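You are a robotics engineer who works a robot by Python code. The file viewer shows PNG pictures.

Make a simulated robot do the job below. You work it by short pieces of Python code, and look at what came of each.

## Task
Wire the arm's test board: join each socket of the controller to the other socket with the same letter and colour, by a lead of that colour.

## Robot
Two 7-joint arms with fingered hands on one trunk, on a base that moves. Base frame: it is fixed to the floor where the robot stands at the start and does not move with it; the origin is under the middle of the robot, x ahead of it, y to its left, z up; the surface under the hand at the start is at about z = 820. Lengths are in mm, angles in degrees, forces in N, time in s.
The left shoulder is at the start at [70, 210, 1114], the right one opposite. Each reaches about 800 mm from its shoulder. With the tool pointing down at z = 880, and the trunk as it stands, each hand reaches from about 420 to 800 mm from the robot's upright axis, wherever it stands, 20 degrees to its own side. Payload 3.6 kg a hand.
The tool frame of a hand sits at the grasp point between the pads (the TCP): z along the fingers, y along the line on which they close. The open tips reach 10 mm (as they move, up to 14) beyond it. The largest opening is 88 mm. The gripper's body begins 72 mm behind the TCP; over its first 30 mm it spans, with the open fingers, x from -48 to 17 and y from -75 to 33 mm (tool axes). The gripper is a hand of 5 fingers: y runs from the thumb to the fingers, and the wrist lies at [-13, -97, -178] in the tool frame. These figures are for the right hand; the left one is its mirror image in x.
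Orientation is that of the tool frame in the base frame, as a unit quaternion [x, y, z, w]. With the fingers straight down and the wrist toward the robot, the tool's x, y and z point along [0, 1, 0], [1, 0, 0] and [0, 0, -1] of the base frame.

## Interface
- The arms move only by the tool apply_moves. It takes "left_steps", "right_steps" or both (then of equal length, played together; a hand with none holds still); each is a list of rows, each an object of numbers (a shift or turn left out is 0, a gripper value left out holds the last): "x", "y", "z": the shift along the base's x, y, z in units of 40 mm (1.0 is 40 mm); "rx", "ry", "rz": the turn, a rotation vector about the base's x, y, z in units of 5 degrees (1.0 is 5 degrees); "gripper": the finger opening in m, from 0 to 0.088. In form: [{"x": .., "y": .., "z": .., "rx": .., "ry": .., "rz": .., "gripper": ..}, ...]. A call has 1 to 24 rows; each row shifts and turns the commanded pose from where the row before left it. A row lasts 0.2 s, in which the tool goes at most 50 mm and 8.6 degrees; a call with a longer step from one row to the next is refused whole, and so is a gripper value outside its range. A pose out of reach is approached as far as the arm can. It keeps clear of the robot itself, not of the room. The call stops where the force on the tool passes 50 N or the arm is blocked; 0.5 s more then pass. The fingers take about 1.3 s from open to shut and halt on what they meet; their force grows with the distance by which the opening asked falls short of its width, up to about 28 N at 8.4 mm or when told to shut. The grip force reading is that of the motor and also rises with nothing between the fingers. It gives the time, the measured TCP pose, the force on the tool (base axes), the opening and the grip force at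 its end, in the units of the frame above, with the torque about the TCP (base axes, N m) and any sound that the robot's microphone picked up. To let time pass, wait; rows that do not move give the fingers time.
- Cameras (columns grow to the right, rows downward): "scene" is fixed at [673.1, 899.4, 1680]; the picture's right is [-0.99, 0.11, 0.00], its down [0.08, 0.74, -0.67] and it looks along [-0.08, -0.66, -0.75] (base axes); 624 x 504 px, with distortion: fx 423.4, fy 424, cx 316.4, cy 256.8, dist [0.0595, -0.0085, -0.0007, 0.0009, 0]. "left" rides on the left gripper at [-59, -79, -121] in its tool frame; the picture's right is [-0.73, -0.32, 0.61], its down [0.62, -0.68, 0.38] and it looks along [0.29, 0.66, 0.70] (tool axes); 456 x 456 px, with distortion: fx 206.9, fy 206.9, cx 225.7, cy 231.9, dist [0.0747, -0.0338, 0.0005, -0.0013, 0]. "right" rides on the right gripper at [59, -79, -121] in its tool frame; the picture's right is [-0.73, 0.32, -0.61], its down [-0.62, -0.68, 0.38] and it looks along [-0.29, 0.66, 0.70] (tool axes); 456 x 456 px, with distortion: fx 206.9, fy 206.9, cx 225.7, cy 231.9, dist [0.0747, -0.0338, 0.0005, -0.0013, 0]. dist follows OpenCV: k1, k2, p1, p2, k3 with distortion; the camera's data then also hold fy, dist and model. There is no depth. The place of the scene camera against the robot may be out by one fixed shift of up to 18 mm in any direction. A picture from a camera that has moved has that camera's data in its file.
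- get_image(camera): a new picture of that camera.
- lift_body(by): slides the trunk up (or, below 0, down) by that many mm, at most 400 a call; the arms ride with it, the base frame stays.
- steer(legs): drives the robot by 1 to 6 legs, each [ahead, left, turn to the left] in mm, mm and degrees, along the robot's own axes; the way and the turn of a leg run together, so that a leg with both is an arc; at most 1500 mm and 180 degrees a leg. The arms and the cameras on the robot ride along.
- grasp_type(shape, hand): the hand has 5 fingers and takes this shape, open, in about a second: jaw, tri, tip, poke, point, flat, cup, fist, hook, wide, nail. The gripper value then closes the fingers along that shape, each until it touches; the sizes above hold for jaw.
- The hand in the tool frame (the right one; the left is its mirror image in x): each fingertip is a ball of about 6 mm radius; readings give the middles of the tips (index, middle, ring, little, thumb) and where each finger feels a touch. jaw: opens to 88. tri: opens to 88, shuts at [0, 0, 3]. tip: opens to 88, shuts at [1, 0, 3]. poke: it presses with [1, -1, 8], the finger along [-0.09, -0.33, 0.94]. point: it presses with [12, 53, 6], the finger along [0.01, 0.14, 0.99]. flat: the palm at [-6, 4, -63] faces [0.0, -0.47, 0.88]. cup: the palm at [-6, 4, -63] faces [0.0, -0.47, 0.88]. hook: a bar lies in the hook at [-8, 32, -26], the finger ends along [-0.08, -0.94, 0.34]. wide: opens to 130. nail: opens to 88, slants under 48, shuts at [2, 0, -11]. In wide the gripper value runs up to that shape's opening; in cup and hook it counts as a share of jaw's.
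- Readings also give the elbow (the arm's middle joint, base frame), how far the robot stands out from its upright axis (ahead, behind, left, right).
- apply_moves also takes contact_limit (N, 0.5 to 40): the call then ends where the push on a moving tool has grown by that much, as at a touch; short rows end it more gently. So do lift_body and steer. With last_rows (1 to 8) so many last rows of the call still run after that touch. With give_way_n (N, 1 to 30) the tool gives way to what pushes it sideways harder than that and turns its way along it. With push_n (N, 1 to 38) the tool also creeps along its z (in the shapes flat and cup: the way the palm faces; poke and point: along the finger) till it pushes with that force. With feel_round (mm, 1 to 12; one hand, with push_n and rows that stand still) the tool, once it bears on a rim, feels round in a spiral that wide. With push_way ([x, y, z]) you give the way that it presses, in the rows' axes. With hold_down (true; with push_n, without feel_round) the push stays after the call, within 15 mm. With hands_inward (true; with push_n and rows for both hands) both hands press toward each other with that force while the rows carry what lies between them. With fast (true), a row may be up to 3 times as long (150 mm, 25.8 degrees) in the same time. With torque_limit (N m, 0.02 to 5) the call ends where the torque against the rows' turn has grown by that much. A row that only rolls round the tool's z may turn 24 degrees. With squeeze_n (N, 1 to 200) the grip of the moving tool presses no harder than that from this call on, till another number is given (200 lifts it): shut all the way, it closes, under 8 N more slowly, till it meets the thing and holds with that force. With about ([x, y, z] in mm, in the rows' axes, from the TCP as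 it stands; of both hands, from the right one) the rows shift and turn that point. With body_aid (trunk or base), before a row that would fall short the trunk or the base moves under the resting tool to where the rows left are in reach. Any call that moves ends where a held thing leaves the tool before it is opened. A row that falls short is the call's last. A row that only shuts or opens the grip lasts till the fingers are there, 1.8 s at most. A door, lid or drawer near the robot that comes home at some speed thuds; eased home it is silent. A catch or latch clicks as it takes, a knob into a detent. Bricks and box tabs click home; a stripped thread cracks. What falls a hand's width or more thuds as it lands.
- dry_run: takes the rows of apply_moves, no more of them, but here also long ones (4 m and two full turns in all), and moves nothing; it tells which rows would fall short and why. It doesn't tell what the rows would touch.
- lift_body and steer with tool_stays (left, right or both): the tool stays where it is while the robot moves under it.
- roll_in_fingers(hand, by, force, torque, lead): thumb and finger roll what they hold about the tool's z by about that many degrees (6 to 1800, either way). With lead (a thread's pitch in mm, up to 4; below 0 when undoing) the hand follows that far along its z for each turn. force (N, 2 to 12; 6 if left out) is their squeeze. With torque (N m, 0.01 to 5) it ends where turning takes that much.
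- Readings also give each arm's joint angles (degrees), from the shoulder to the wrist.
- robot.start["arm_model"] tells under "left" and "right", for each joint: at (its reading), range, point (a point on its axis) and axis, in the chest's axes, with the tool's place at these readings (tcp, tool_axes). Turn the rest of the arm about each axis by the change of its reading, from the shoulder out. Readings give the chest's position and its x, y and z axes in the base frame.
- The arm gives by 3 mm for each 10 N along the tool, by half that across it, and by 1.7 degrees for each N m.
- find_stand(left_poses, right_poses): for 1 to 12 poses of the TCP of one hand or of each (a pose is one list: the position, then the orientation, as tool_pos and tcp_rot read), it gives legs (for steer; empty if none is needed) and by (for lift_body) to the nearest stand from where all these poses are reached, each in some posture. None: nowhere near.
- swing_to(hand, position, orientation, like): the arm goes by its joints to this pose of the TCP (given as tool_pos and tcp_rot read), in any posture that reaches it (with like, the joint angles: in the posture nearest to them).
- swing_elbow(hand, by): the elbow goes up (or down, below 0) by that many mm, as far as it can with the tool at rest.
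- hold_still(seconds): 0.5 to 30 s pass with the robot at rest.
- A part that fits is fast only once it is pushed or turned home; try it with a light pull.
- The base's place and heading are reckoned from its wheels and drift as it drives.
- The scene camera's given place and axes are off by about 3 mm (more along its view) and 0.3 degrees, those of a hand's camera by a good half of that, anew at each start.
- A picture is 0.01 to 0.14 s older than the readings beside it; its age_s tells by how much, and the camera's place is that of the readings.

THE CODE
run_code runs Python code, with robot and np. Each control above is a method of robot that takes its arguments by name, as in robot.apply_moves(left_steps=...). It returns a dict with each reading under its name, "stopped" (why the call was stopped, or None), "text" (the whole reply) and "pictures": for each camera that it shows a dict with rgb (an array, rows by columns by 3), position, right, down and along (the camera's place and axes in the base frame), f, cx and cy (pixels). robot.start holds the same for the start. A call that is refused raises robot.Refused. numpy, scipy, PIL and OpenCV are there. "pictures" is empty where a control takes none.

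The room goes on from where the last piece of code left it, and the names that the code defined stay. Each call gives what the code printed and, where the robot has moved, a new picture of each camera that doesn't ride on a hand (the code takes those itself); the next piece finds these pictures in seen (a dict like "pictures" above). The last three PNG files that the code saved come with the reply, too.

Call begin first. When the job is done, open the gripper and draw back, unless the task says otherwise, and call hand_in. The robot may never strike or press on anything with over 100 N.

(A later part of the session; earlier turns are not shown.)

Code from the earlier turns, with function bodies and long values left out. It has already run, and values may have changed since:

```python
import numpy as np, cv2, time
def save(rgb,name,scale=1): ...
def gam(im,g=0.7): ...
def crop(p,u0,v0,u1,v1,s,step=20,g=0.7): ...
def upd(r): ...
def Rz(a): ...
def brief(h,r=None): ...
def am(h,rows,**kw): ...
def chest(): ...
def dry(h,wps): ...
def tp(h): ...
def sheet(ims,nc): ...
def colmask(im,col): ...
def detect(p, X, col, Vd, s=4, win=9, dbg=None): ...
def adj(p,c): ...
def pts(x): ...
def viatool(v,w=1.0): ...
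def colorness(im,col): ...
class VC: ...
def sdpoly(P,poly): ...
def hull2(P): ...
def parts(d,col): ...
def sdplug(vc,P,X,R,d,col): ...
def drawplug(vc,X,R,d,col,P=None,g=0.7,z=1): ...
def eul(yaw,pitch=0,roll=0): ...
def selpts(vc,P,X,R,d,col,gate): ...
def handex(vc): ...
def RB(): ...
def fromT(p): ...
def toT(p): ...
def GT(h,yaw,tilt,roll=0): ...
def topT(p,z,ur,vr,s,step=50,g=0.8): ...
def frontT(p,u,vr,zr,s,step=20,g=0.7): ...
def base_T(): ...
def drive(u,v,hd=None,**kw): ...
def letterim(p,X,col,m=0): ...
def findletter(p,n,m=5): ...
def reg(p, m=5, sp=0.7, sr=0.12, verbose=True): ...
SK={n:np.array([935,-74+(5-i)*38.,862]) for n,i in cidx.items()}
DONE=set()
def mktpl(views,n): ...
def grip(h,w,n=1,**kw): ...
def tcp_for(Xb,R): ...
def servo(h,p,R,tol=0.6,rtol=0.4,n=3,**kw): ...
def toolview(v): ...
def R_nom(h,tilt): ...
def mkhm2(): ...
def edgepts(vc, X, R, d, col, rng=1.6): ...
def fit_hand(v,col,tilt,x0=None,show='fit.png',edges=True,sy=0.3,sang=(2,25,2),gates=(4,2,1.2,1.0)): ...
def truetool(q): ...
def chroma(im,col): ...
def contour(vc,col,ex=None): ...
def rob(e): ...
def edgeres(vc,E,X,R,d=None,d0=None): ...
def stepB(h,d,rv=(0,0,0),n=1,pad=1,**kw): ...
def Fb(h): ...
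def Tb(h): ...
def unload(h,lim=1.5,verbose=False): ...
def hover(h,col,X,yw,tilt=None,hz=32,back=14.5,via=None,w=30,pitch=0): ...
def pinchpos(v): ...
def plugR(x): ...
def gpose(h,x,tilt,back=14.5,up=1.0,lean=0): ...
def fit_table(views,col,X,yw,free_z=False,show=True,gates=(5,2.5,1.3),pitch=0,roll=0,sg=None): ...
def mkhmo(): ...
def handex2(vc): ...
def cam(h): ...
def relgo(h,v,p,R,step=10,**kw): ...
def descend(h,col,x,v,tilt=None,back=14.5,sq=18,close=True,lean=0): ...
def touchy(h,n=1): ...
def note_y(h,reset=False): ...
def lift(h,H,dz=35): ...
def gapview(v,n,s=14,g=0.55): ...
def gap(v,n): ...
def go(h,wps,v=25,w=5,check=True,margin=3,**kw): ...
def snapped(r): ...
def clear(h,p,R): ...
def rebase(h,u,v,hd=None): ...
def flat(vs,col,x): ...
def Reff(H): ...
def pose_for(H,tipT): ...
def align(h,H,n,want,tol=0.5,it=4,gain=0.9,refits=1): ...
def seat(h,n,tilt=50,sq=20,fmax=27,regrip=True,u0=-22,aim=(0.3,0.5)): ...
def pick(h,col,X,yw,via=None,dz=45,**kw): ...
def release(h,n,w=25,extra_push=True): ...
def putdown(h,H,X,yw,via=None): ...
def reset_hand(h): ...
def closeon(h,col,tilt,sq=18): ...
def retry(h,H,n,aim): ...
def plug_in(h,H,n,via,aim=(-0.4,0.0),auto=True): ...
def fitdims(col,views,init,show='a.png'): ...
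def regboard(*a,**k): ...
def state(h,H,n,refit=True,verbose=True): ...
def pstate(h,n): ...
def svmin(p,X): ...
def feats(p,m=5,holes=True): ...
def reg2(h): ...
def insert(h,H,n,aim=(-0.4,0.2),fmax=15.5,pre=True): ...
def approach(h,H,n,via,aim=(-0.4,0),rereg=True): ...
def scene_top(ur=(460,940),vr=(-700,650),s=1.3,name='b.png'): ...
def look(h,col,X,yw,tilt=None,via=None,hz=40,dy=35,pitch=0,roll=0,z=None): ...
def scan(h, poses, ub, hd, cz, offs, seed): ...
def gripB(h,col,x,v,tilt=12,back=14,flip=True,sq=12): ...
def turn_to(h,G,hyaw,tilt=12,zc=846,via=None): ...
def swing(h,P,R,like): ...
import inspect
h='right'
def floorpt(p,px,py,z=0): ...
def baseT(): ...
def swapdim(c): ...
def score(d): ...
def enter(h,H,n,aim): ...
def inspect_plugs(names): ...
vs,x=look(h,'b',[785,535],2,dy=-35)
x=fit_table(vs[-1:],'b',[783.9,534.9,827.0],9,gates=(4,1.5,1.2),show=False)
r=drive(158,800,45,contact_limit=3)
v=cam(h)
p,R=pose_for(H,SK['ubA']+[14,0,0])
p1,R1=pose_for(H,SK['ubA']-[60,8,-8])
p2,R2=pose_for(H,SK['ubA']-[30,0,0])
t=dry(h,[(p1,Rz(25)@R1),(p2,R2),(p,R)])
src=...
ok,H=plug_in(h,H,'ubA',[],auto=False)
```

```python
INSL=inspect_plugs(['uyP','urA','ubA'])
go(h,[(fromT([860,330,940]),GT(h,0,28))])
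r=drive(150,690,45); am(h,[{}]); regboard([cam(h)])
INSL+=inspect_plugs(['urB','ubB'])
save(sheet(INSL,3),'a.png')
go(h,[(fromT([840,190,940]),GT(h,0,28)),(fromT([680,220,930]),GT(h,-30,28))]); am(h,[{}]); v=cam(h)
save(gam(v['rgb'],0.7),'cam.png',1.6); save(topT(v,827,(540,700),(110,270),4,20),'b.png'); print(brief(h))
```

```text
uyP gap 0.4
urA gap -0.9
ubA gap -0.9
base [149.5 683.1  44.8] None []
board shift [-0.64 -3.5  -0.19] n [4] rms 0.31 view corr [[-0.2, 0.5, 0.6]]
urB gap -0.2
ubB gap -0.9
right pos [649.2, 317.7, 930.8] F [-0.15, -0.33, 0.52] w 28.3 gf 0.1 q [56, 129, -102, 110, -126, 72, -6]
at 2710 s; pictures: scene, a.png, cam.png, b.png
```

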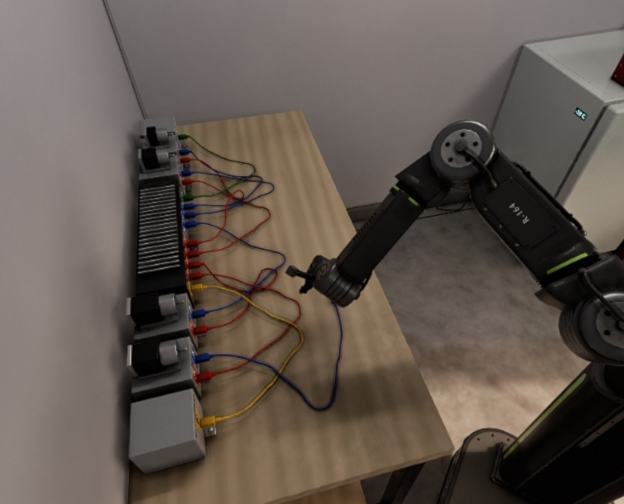

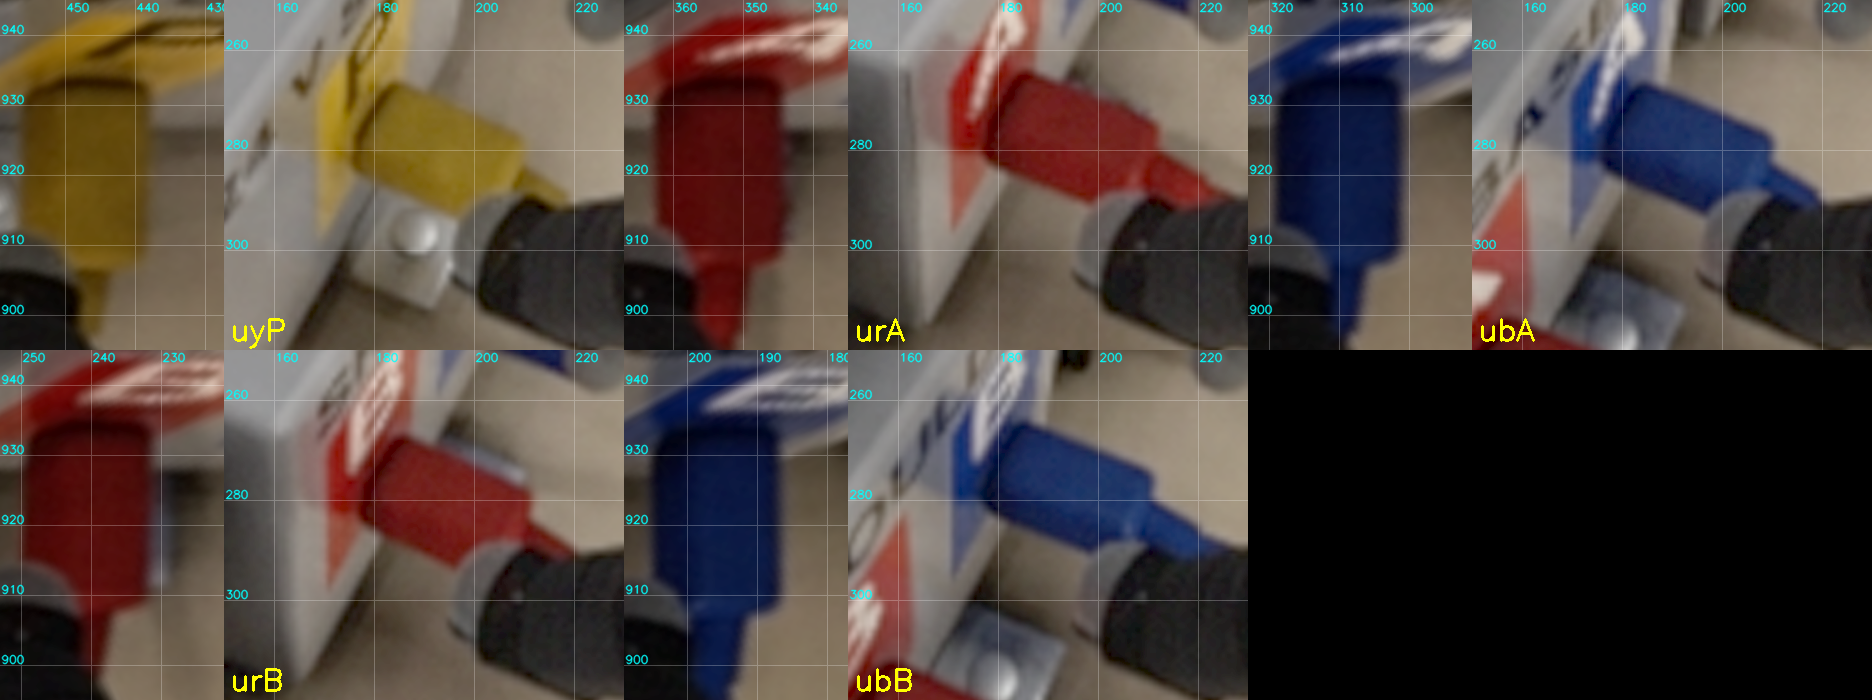

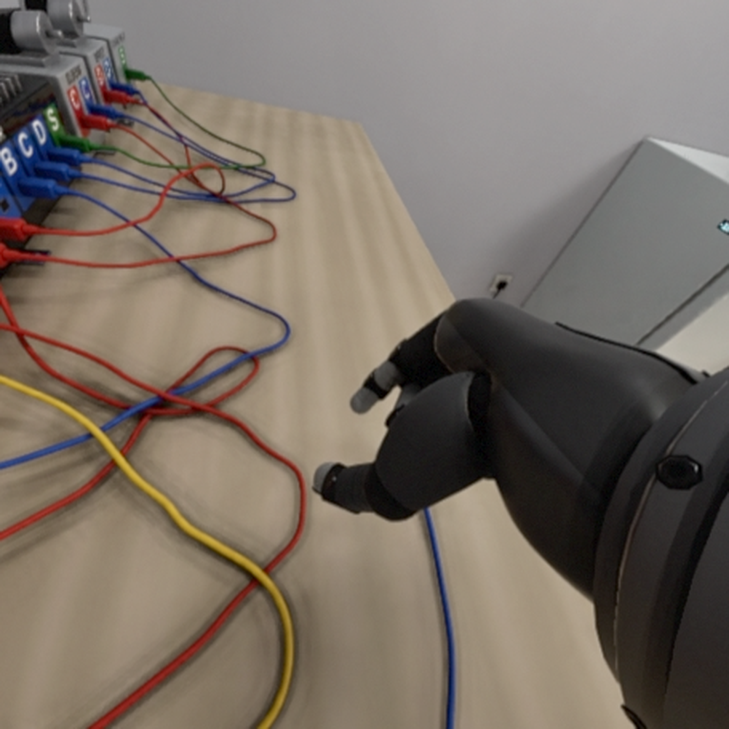

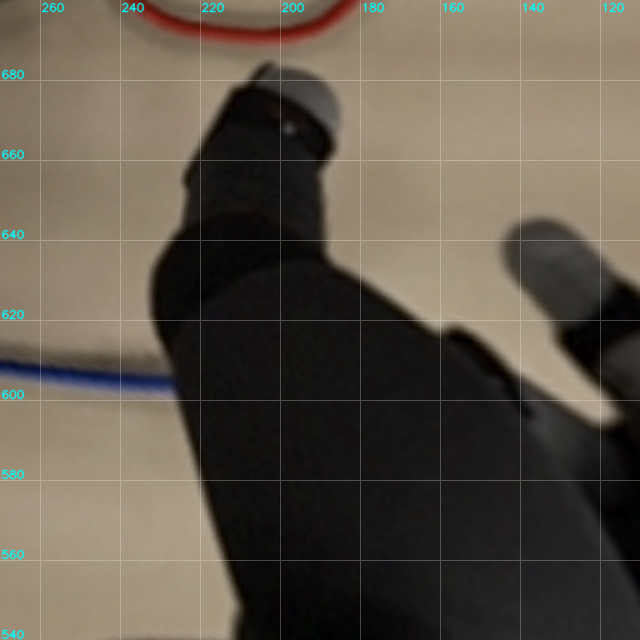

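```python
grip(h,30)
vs,x=look(h,'b',[610,190],-75,dy=-35)
print(x,brief(h))
if x is not None:
    for r0 in (-45,45,90):
        xx=fit_table(vs,'b',[x[0],x[1],828.],x[3],free_z=True,gates=(4,2,1.2),roll=r0,show=False)
```

```text
plug [604.5 188.  827.3 -88.9   0.   -0. ] n [140] res 0.17
plug [605.3 188.8 828.4 -89.3   2.7  -2.1] n [196, 141] res 0.16
[605.29 188.83 828.45 -89.3    2.71  -2.07] right pos [568.4, 328.8, 868.9] F [-0.23, -0.9, 0.31] w 28.3 gf 0.0 q [29, 115, -95, 101, -88, 70, 26]
plug [605.  188.8 828.6 -89.8   2.4  -9.4] n [196, 141] res 0.18
plug [604.4 189.3 830.5 -90.8  -1.5  58.1] n [180, 133] res 0.42
plug [605.5 189.1 829.1 -88.5   0.5  96.8] n [199, 143] res 0.26
at 2719 s; pictures: scene, cam.png, tab.png
```

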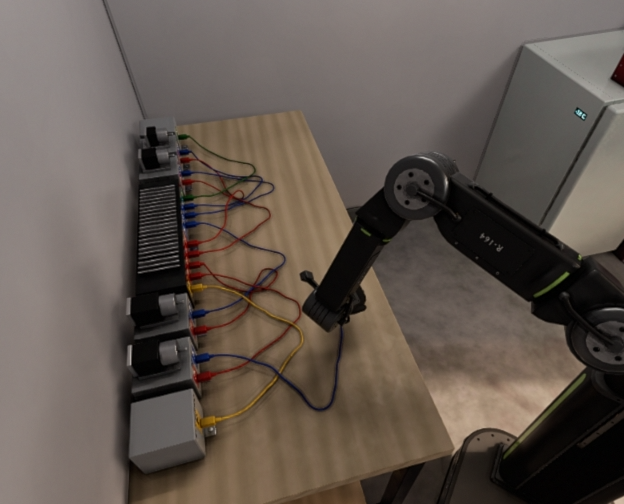

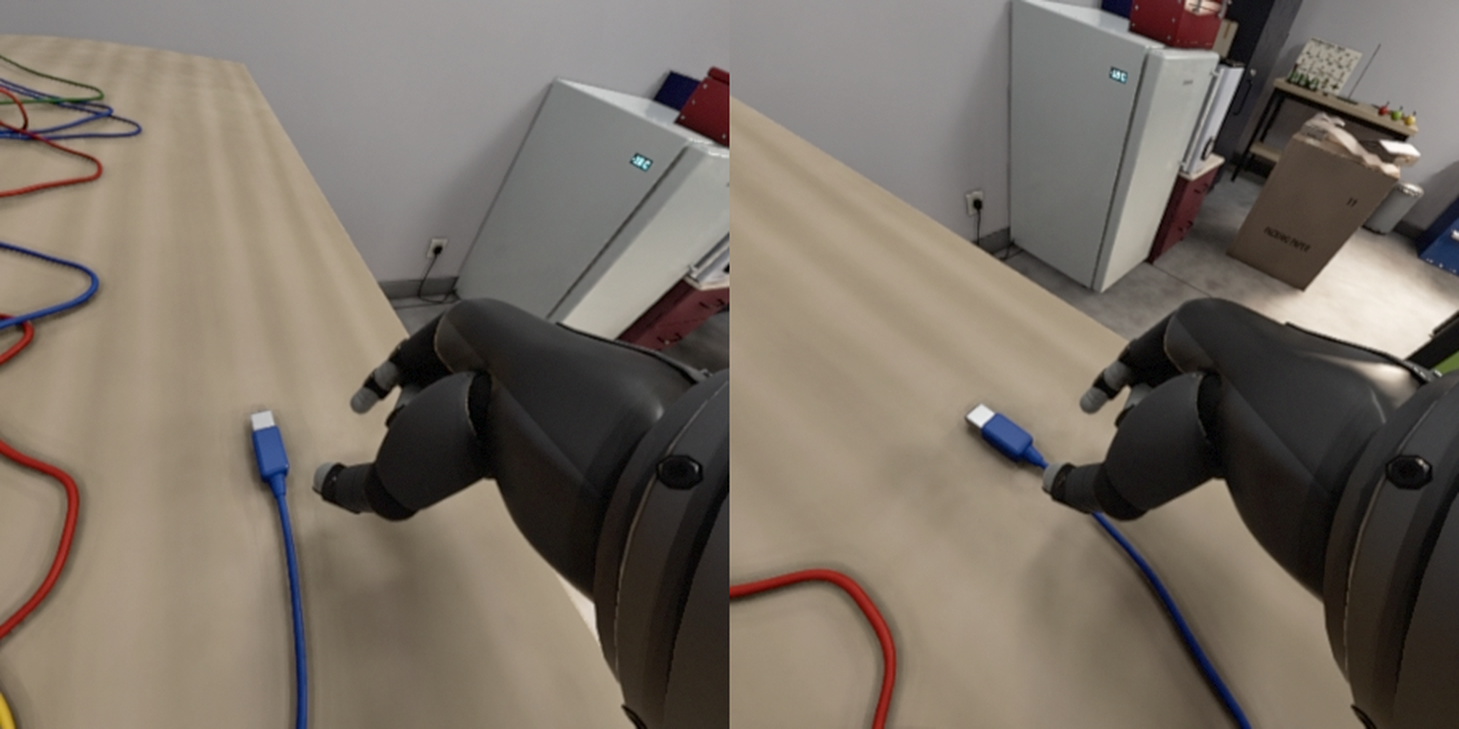

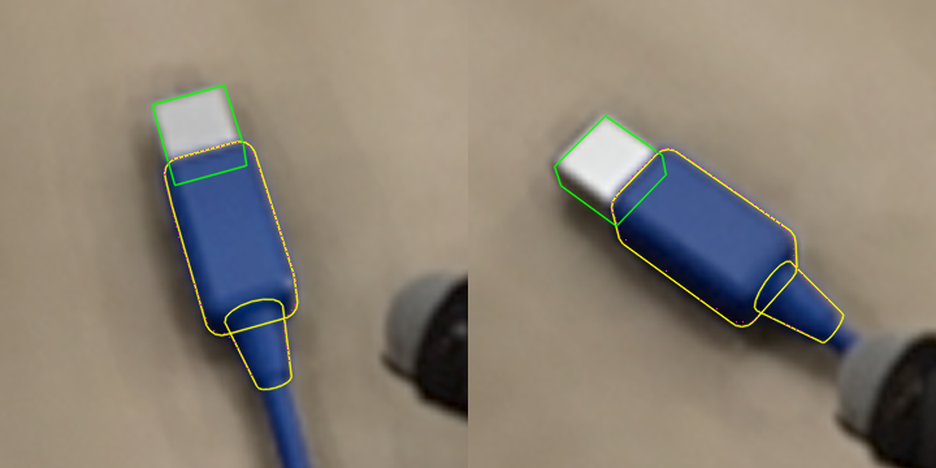

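```python
x=fit_table(vs[-1:],'b',[604.5,188,827.2],-88.9,gates=(4,1.5,1.2),show=False)
H=descend(h,'b',x,vs[1])
H=lift(h,H,45)
r=am(h,[{}]); assert r['right_finger_force']>14
r=go(h,[(fromT([680,195,915]),GT(h,-45,28)),(fromT([760,190,930]),GT(h,0,28))],v=16,w=4,contact_limit=3); print(r['stopped'],brief(h))
r=drive(165,430,45,contact_limit=3); print(tp(h))
r=go(h,[(fromT([820,-80,915]),GT(h,20,28))],v=16,w=4,contact_limit=3); print(r['stopped'],brief(h))
am(h,[{}]); v=cam(h); regboard([v],m=20); save(gam(v['rgb'],0.7),'cam.png',1.6); H=lift(h,H,0)
p,R=pose_for(H,SK['cbA']+[14,0,0]); p1,R1=pose_for(H,SK['cbA']-[60,8,-8]); p2,R2=pose_for(H,SK['cbA']-[30,0,0])
t=dry(h,[(p1,Rz(25)@R1),(p2,R2),(p,R)]); print(t)
```

```text
plug [604.5 187.9 827.2 -88.8   0.   -0. ] n [141] res 0.14
plug [604.7 187.7 827.2 -88.2   0.   -0. ] n [113] res 0.20
down [604.2 204.1 831.4] err [-0.3 -0.3  0.1] [-0.7  0.2  0.6] w 28.3
right pos [579.1, 293.8, 831.1] F [-0.14, 0.14, 0.14] w 7.7 gf 17.6 q [31, 105, -102, 80, -73, 69, 19] ['right_touch: [[1.3, 6.1, 3.0], -, -, -, [-1.4, -8.8, 1.7]]']
in hand [-14.4  -1.4   1.7   1.8   1.7   1.8] tip(tool) [22.04 -2.24 17.5 ] n 64 7 res 0.14
[604.1 204.7 876. ] [ 0.1  1.5 -0.1] gf 17.7 ['right_touch: [[0.6, 6.1, 2.9], -, -, -, [1.6, -9.3, 2.1]]']
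in hand [-15.   -1.5   1.8  -3.2   1.7   2.7] tip(tool) [22.71 -0.12 17.9 ] n 73 8 res 0.21
['right_touch: [[1.3, 5.4, 1.9], -, -, -, [1.3, -9.2, 1.7]]']
None right pos [736.2, 300.9, 929.7] F [0.0, 0.0, 0.2] w 7.7 gf 17.8 q [23, 123, -95, 94, -133, 28, -8]
base [173.4 430.9  45.6] None ['right_touch: [[1.1, 5.8, 2.7], -, -, -, [0.5, -8.9, 2.2]]']
[786.6 -64.6 930.6]
['right_touch: [[0.8, 6.2, 3.4], -, -, -, [0.5, -9.7, 1.6]]']
None right pos [833.2, 45.2, 913.9] F [-0.3, -0.1, -0.6] w 7.7 gf 18.4 q [35, 118, -106, 80, -151, 11, -11]
board shift [ 0.47 -0.83  0.29] n [8] rms 0.08 view corr [[-0.0, 0.0, 0.0]]
[820.1 -78.2 914.3] [0.2 0.3 0. ] gf 18.1 ['right_touch: [[1.6, 5.5, 2.7], -, -, -, [0.1, -8.8, 1.3]]']
in hand [-14.9  -1.9   1.9  -0.7  -2.4   0.4] tip(tool) [23.45 -1.61 16.31] n 83 8 res 0.20
every row is in reach
at 2751 s; pictures: scene, pre.png, cam.png, fit.png
```

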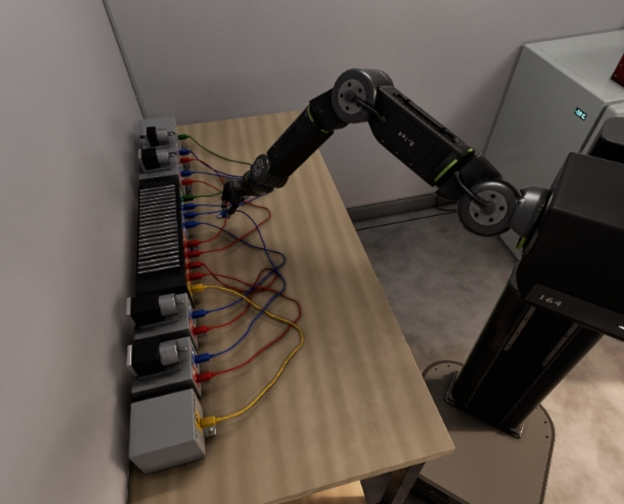

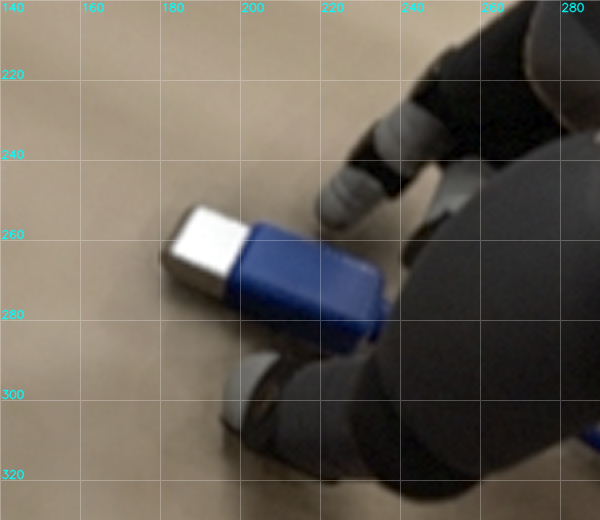

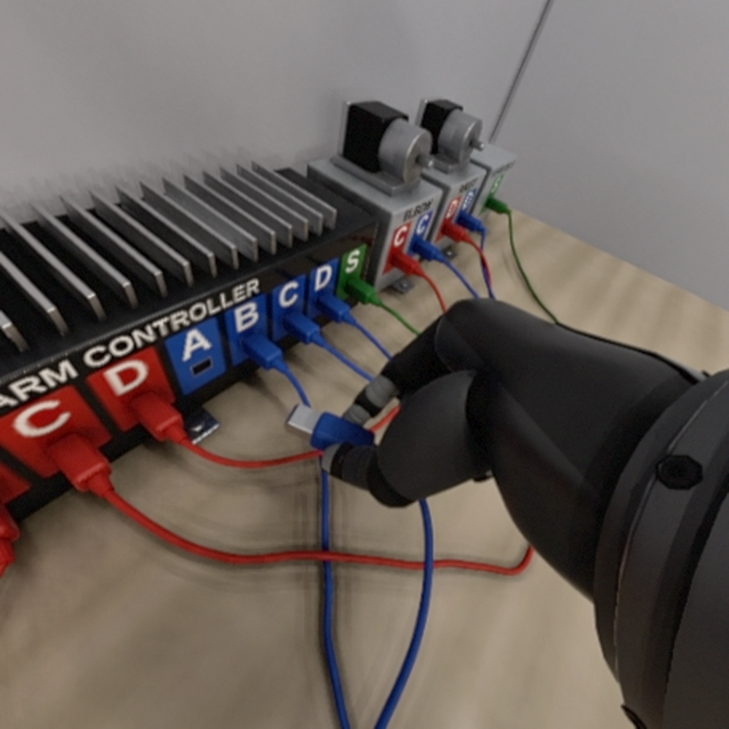

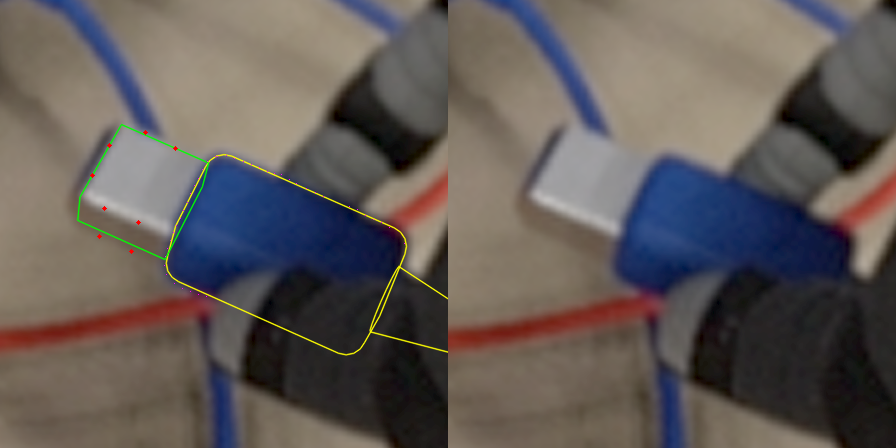

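```python
ok,H=plug_in(h,H,'cbA',[],auto=False)
print(ok,brief(h))
```

```text
['right_touch: [[0.5, 5.7, 2.2], -, -, -, [0.4, -9.2, 2.6]]']
['right_touch: [[0.7, 5.7, 2.9], -, -, -, [-0.5, -8.8, 1.4]]']
right pos [888.0, 55.2, 865.5] F [-0.08, -0.01, 0.0] w 7.7 gf 17.7 q [29, 101, -95, 62, -113, 29, -34]
board shift [-0.32  0.19 -0.13] n [8, 7] rms 0.12 view corr [[-0.1, -0.2, -0.3], [0.2, -0.3, -0.2]]
in hand [-14.8  -1.8   1.8  -0.1  -3.    0.5] tip(tool) [23.59 -1.8  15.96] n 75 6 res 0.24
tip-socket [-31.06  -0.18   0.54] ypr [ 0.1 -2.1  0. ] F [-0.1  0.   0. ]
tip-socket [-15.14  -0.36   1.41] ypr [ 0.1 -2.1  0. ] F [-0.2  0.6  0.6]
tip-socket [-12.55  -0.44   0.04] ypr [ 0.1 -2.1  0. ] F [ 0.3  0.5 -0.1]
in hand [-14.7  -1.8   1.6   0.6  -3.9  -0.2] tip(tool) [23.66 -2.02 15.39] n 73 7 res 0.37
tip-socket [-5.37 -1.19  0.02] ypr [ 0.8 -3.  -0.8] F [0.1 0.9 0.8]
tip-socket [-4.09 -0.15 -0.27] ypr [ 0.7 -1.5  0.4] F [-0.6 -0.2 -0.1]
  tip [-2.7 -0.2 -0.4] F [ 0.2 -0.2 -0.1] x (1.2, 0.5)  
  tip [-1.8 -0.3 -1.8] F [-0.   0.3 -0.1] x (0.6, 0.9)  
  tip [ 0.3 -0.2 -0.4] F [-1.1  0.2 -0. ] x (1.5, 1.0)  
  tip [ 1.3 -0.6 -0.1] F [-1.9 -0.6 -0.3] x (1.3, -0.5)  
  tip [ 2.7 -1.3 -0.4] F [-3.3 -0.7  0.1] x (0.8, 0.3)  
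  tip [ 3.8 -1.5  1.3] F [-4.5 -1.2 -0.5] x (0.7, -0.7)  
  tip [ 4.  -0.6  0.7] F [-5.7 -1.9 -0.3] x (0.9, 0.3)  
  tip [ 5.6 -0.8 -0.3] F [-6.8 -2.1 -0.7] x (1.5, -0.9)  
  tip [ 6.8 -1.   1.9] F [-9.9 -1.3 -1.5] x (0.0, -1.3)  
  tip [ 8.8 -1.2  2.5] F [-13.8  -2.   -2.3] x (-0.8, -1.9)  
  tip [ 8.6 -1.7  1.3] F [-16.8  -2.   -2.6] x (-0.4, -2.0)  
force
False right pos [928.0, 58.4, 867.5] F [-16.33, -4.36, -2.6] w 6.8 gf 18.1 q [32, 92, -90, 42, -94, 33, -61]
at 2778 s; pictures: scene, cam.png, fit.png, ins.png
```

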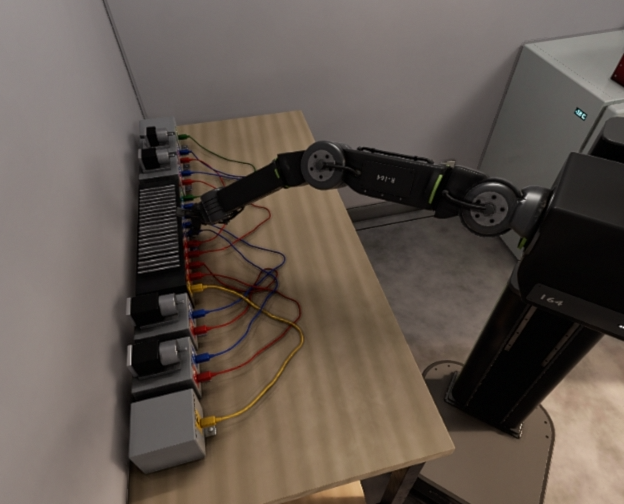

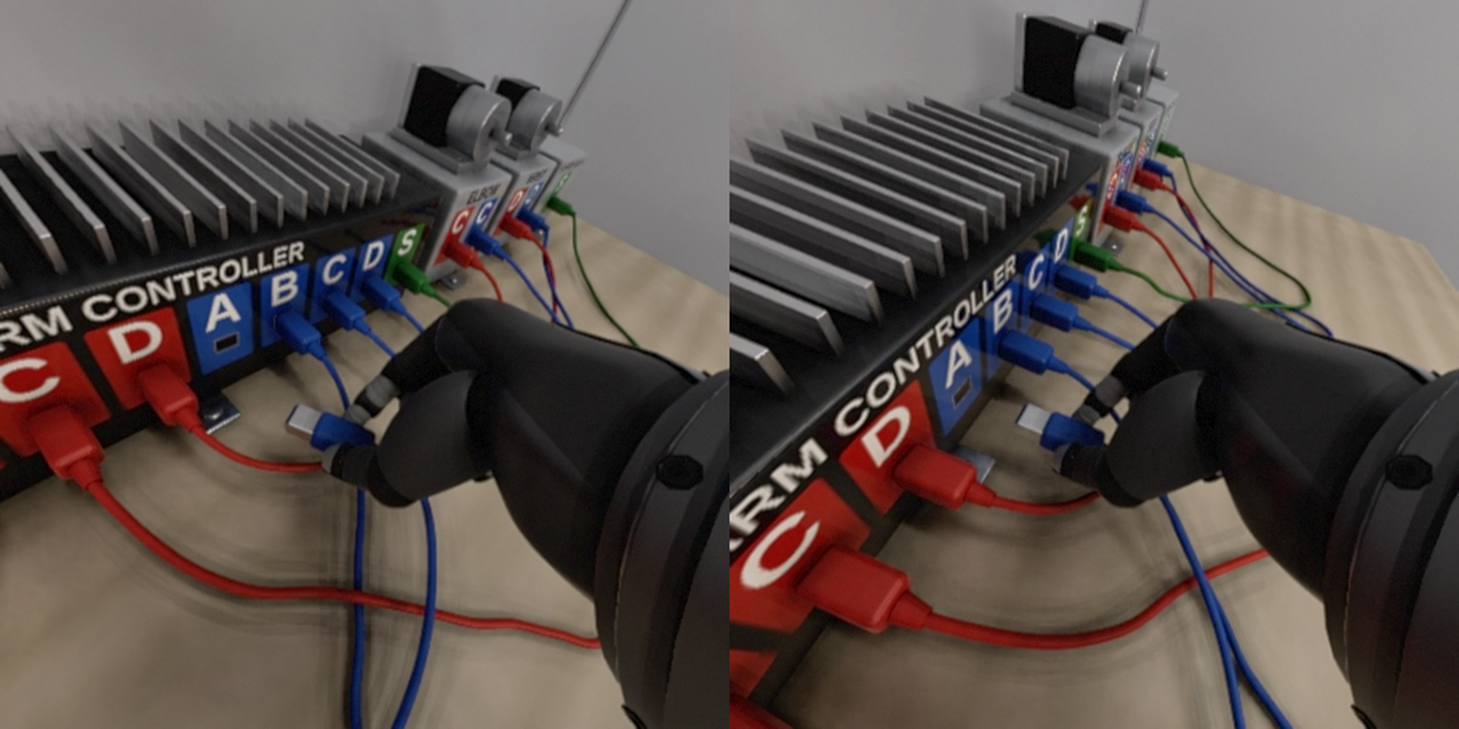

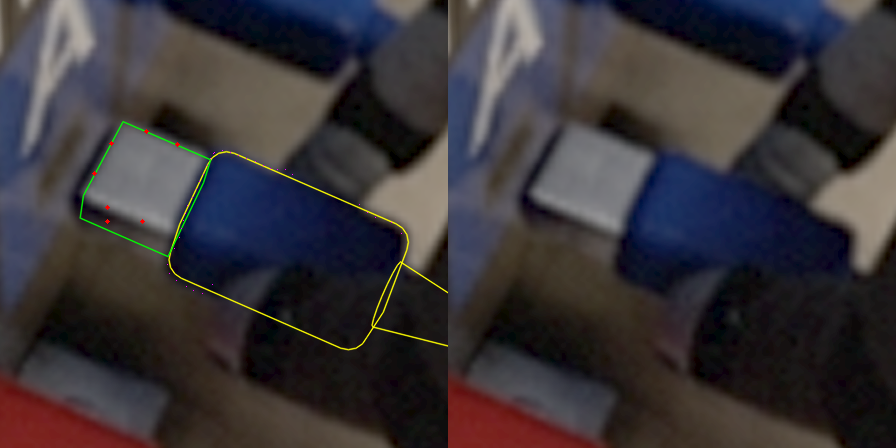

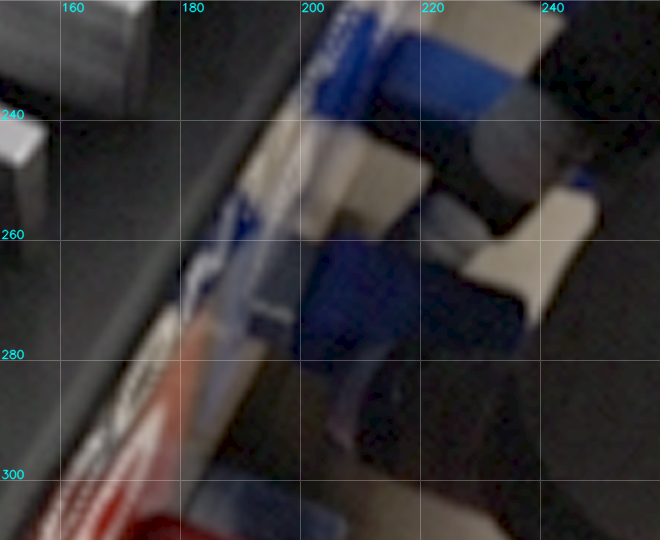

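```python
n='cbA'
unload(h,lim=4.0); 
for i in range(4):
    am(h,[{},{}]); F=Fb(h); v,_,tip,Rp,p,R=state(h,H,n,refit=False,verbose=False); print(tip.round(1),F,gap(v,n))
    if np.abs(F[1:]).max()<0.8: break
    stepB(h,[0,*np.clip(F[1:]*0.4,-1,1)],pad=1)
a=crop(v,150,220,260,310,6,g=0.55)
ok=False
for i in range(12):
    F=Fb(h); d=np.array([1.8,0,0]); d[1:]=np.clip(F[1:]*0.3,-0.7,0.7)*(np.abs(F[1:])>1.2)
    r=stepB(h,d,pad=2); ok=snapped(r)
    v,_,tip,Rp,p,R=state(h,H,n,refit=False,verbose=False); y,t=touchy(h); F=Fb(h)
    print('  tip',tip.round(1),'F',F,'x',t and (t[0][0],t[4][0]),'SNAP' if ok else '',r['stopped'] or '')
    if ok or r['stopped'] or F[0]<-16.5 or (t and abs(t[0][0]-t[4][0])>3.8): break
save(np.hstack([a,crop(v,150,220,260,310,6,g=0.55)]),'ins.png')
if ok: release(h,n); DONE.add(n); grip(h,30)
```

```text
[7.3 0.8 0.4] [-0.8 -1.2  0. ] 5.2
[ 7.6 -0.2 -0.3] [-0.2 -0.1  0.5] 5.3
  tip [ 7.9 -0.5 -0.2] F [-1.4  0.2  0.6] x (0.2, -0.9)  
  tip [ 9.2 -1.1 -0.3] F [-4.3 -0.1  0.1] x (0.3, -2.6)  
  tip [ 9.8 -1.1  0.3] F [-7.1 -1.1  0.1] x (0.7, -2.5)  
  tip [10.5 -0.4  1.1] F [-10.7  -1.   -0.2] x (-0.2, -2.9)  
  tip [11.  -0.3  0.8] F [-12.9  -1.    0.7] x (0.4, -2.6)  
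  tip [12.2 -1.3  1.1] F [-15.7  -0.2  -0.2] x (0.3, -2.6)  
  tip [12.9 -1.3  1.1] F [-17.6   0.8  -1. ] x (0.1, -5.1)
at 2792 s; pictures: scene, ins.png
```

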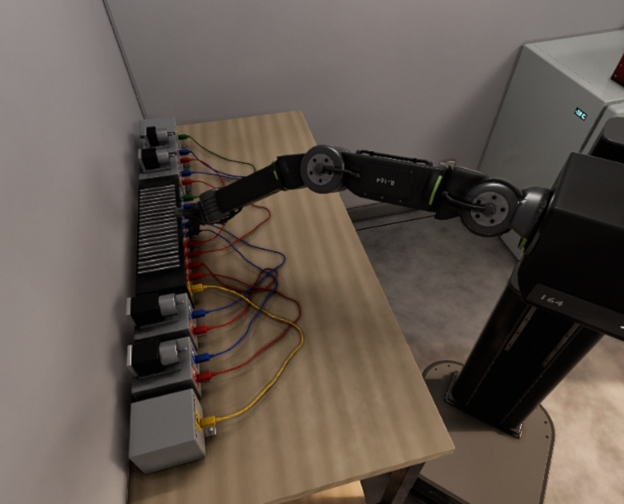

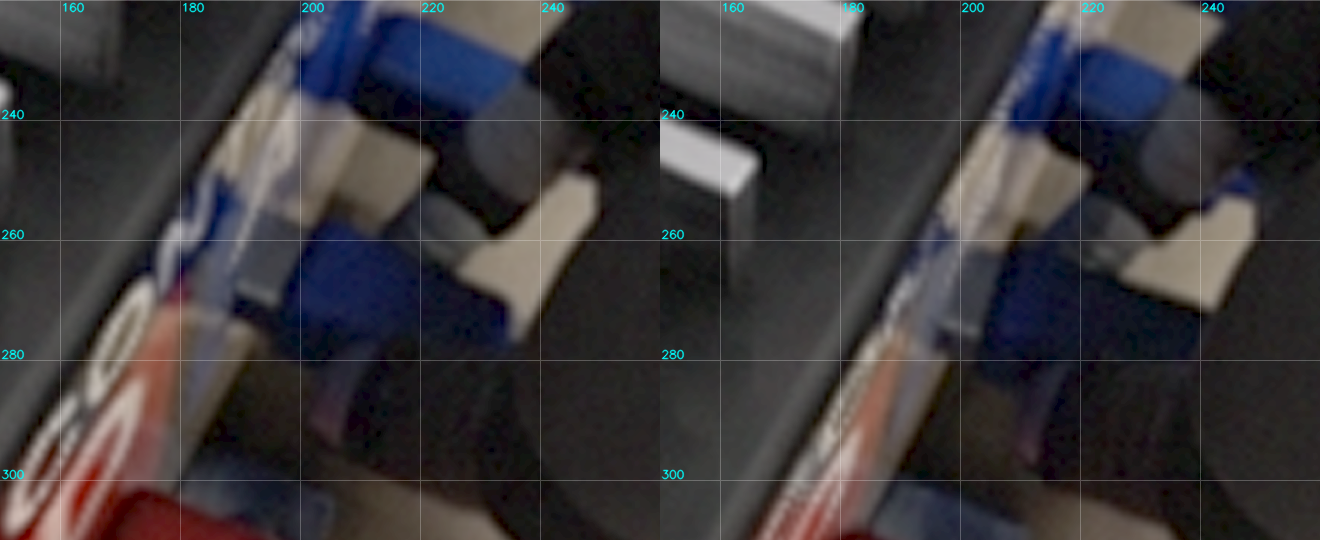

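```python
ok=seat(h,n)
print(ok,brief(h))
if ok: release(h,n); DONE.add(n); grip(h,30)
```

```text
['right_touch: [-, -, -, -, [0.8, -28.6, -6.7]]']
 pinch [-21.6   0.4  -0.6] gap 4.4 [-0.9 -0.9  0.5]
 pinch [-23.1   0.3   1. ] gap 4.4 [-0.9 -0.6  0.1]
right pos [921.4, 61.0, 864.8] F [-0.04, -1.14, 0.02] w 7.2 gf 20.0 q [30, 96, -103, 61, -162, 27, 31] ['right_touch: [[0.9, 8.7, 4.0], -, -, -, [-0.3, -6.8, 1.8]]']
  pinch [-23.2  -0.1   0.9] F [-0.2 -1.1  0. ] T [ 0.01  0.04 -0.02] x (0.9, -0.3) 
  pinch [-22.4   0.1   1.5] F [-3.5 -3.1 -0.4] T [-0.01  0.01 -0.07] x (0.9, 0.3) 
  pinch [-22.2   0.3   1.8] F [-6.2 -3.1  0.4] T [-0.02  0.02 -0.06] x (1.2, -0.1) 
  pinch [-21.4  -0.7   2. ] F [-9.3 -1.6  0.1] T [-0.01  0.03 -0.07] x (0.3, -1.2) 
  pinch [-19.   -0.6   1.3] F [-10.5  -1.8   0.8] T [-0.01  0.02 -0.07] x (0.3, -0.1) 
  pinch [-17.5   0.    0.9] F [-11.1  -2.1   1.2] T [-0.05  0.01 -0.06] x (-0.5, -0.1) SNAP
True right pos [926.9, 61.8, 865.1] F [-10.66, -3.69, 1.21] w 6.1 gf 19.7 q [30, 95, -102, 58, -159, 26, 28]
final push [-13.   -1.5   2.5]
released; gap -0.0 []
at 2823 s; pictures: scene, ins.png, rel.png
```

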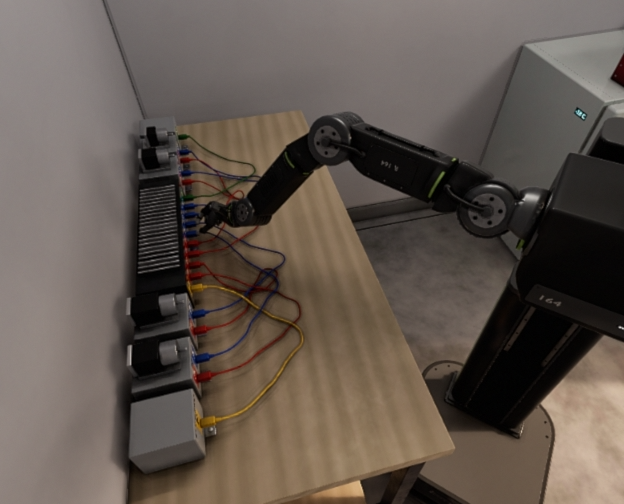

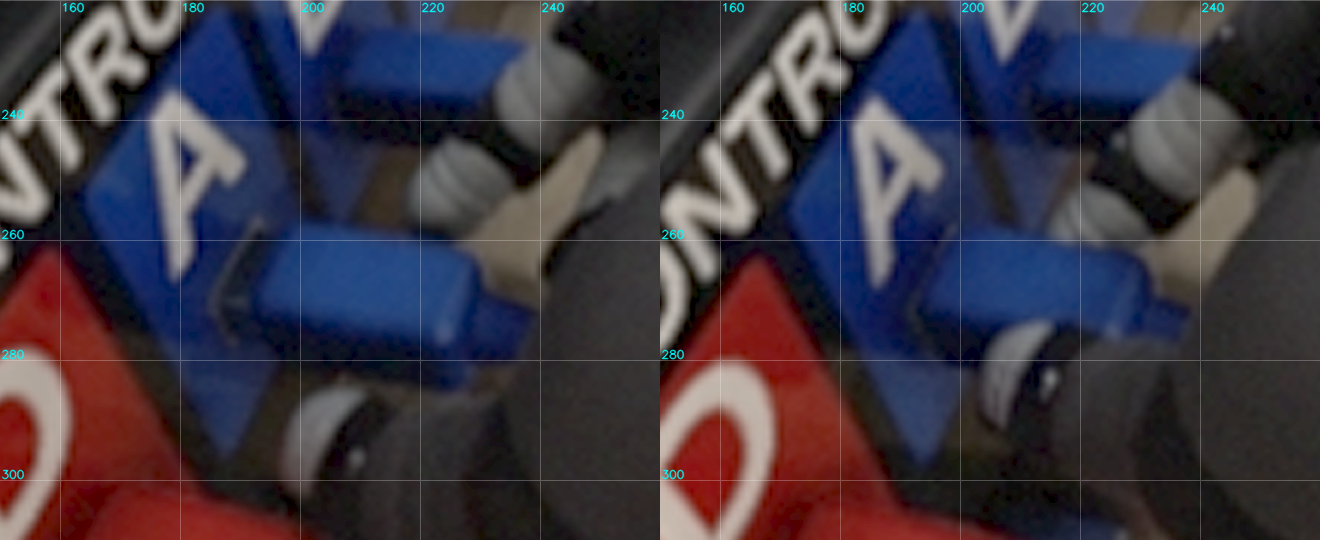

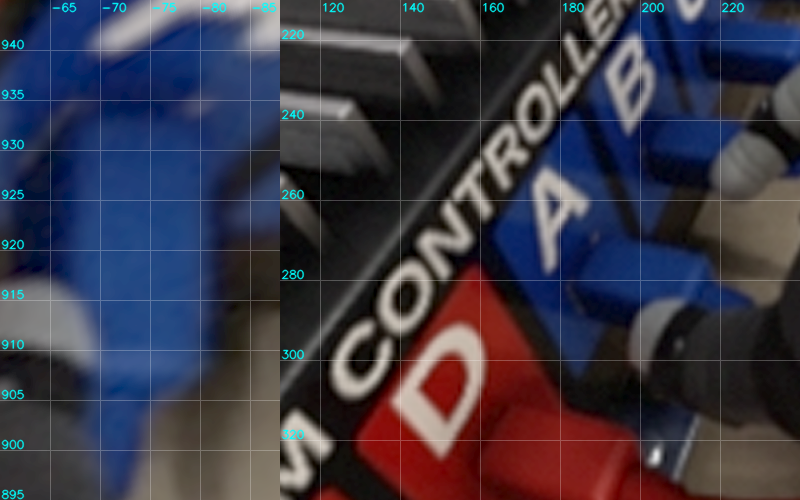

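```python
go(h,[(fromT([895,-74,905]),GT(h,0,28))],v=14,contact_limit=3)
I1=inspect_plugs(['cbA','crD','crC','crB','crA','cyP'])
go(h,[(fromT([870,60,930]),GT(h,0,28))],v=16,contact_limit=3)
r=drive(165,270,45,contact_limit=4); am(h,[{}]); regboard([cam(h)])
I2=inspect_plugs(['cbB','cbC','cbD','cgS'])
save(sheet(I1,3),'a.png'); save(sheet(I2+[I1[0]],3),'b.png')
```

```text
cbA gap -0.9
crD gap -0.9
crC gap -0.9
crB gap -0.9
crA gap 3.3
cyP gap 0.6
base [161.7 267.7  45.4] None []
board shift [-0.08 -2.81 -0.07] n [6] rms 0.07 view corr [[0.1, -0.2, -0.2]]
cbB gap -0.9
cbC gap -0.9
cbD gap -0.9
cgS gap -0.9
at 2868 s; pictures: scene, a.png, b.png
```

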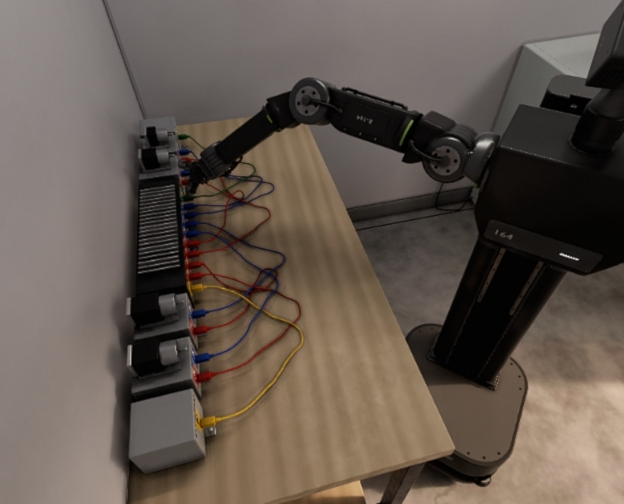

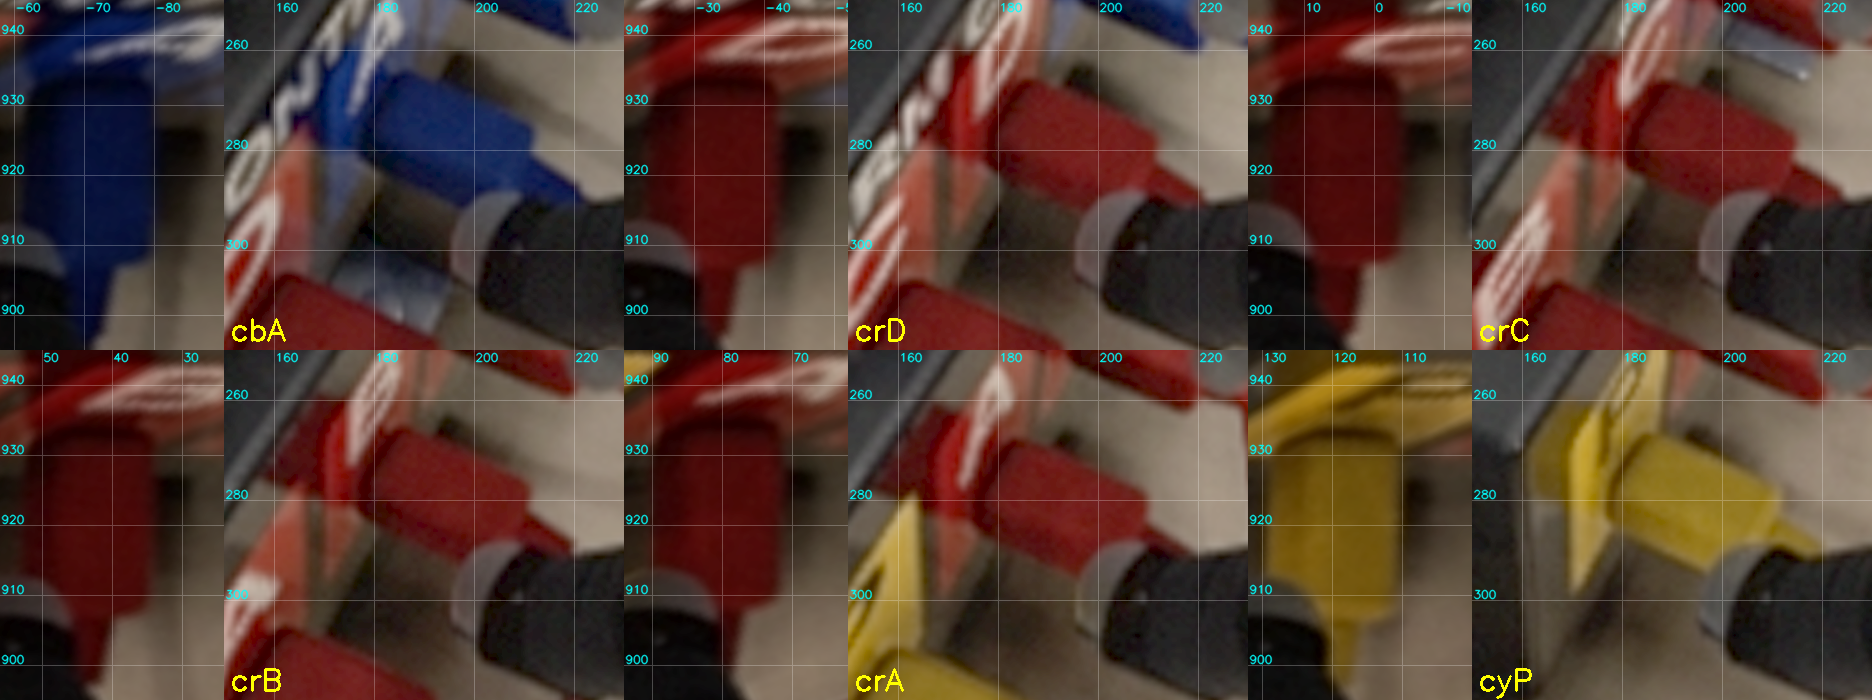

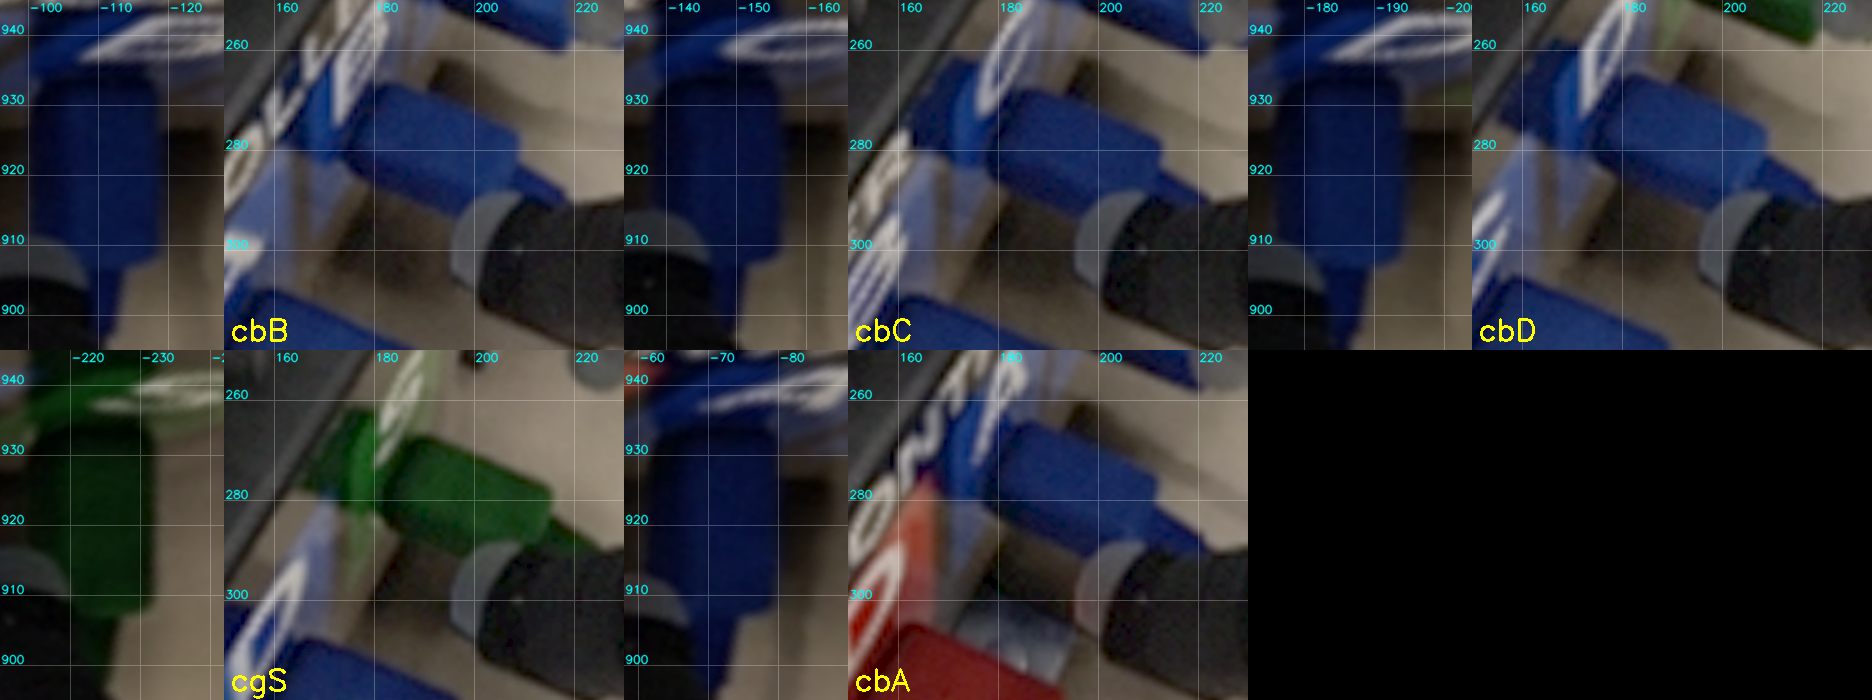

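```python
go(h,[(fromT([850,-220,950]),GT(h,0,28)),(fromT([740,-200,1030]),GT(h,20,28))],v=20,contact_limit=4)
r=drive(-60,330,45); print(tp(h))
grip(h,80,1,squeeze_n=200)
r=robot.hold_still(seconds=5); upd(r); print(r['text'][:1500])
print(len(DONE),sorted(DONE))
v=cam(h); save(gam(v['rgb'],0.75),'cam.png',2)
p=scene_top((620,960),(-680,520),1.55)
```

```text
base [-65.3 323.8  45.7] None []
[ 517.  -138.1 1029. ]
time: 2888.8
left_tool_pos: [62.1, 856.4, 1207.7]
left_tcp_rot: [0.308, 0.951, -0.001, -0.001]
left_ft_force: [0.2, -0.4, -0.5]
left_mean force: [-0.03, -0.02, 0.08]
left_ft_torque: [0.03, 0.02, -0.01]
left_gripper_width: 80.9
left_finger_force: 0.0
left_shape: tip
left_fingertips: [[0.4, 47.7, 1.9], [7.7, -2.9, -39.8], [21.1, -4.5, -47.4], [30.5, -7.4, -52.2], [0.2, -49.5, 0.9]]
left_joint angles: [127.2, 47.3, -100.9, 102.3, 87.8, -79.5, 55.2]
left_elbow: [-286.4, 767.3, 1314.7]
right_tool_pos: [541.8, -60.9, 1029.4]
right_tcp_rot: [0.942, 0.236, 0.234, -0.057]
right_ft_force: [-0.4, -0.4, -0.6]
right_mean force: [-0.07, -0.04, 0.01]
right_ft_torque: [-0.01, 0.0, 0.0]
right_gripper_width: 79.5
right_finger_force: 0.0
right_shape: tip
right_fingertips: [[0.2, 45.7, 2.8], [-7.5, -2.4, -39.7], [-20.4, -5.8, -45.9], [-29.5, -7.0, -52.6], [-0.1, -46.8, 2.2]]
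right_joint angles: [28.7, 144.0, -96.4, 106.8, -136.6, 14.0, -26.8]
right_elbow: [206.7, 35.6, 1385.6]
trunk travel left (down, up): [-718.0, 222.0]
robot x, y, heading: [-100.2, 312.7, 54.0]
stands out: [592.0, 267.0, 485.0, 793.0]
chest position: [-101.4, 314.6, 1182.1]
chest axes: [[0.5868, 0.8097, -0.0011], [-0.8097, 0.5868, 0.0008], [0.0013, 0.0004, 1.0]]
20 ['cbA', 'cbB', 'cbC', 'cbD', 'cgS', 'crA', 'crB', 'crC', 'crD', 'cyP', 'ubA', 'ubB', 'ubC', 'ubD', 'ugS', 'urA', 'urB', 'urC', 'urD', 'uyP']
at 2889 s; pictures: scene, cam.png, b.png
```

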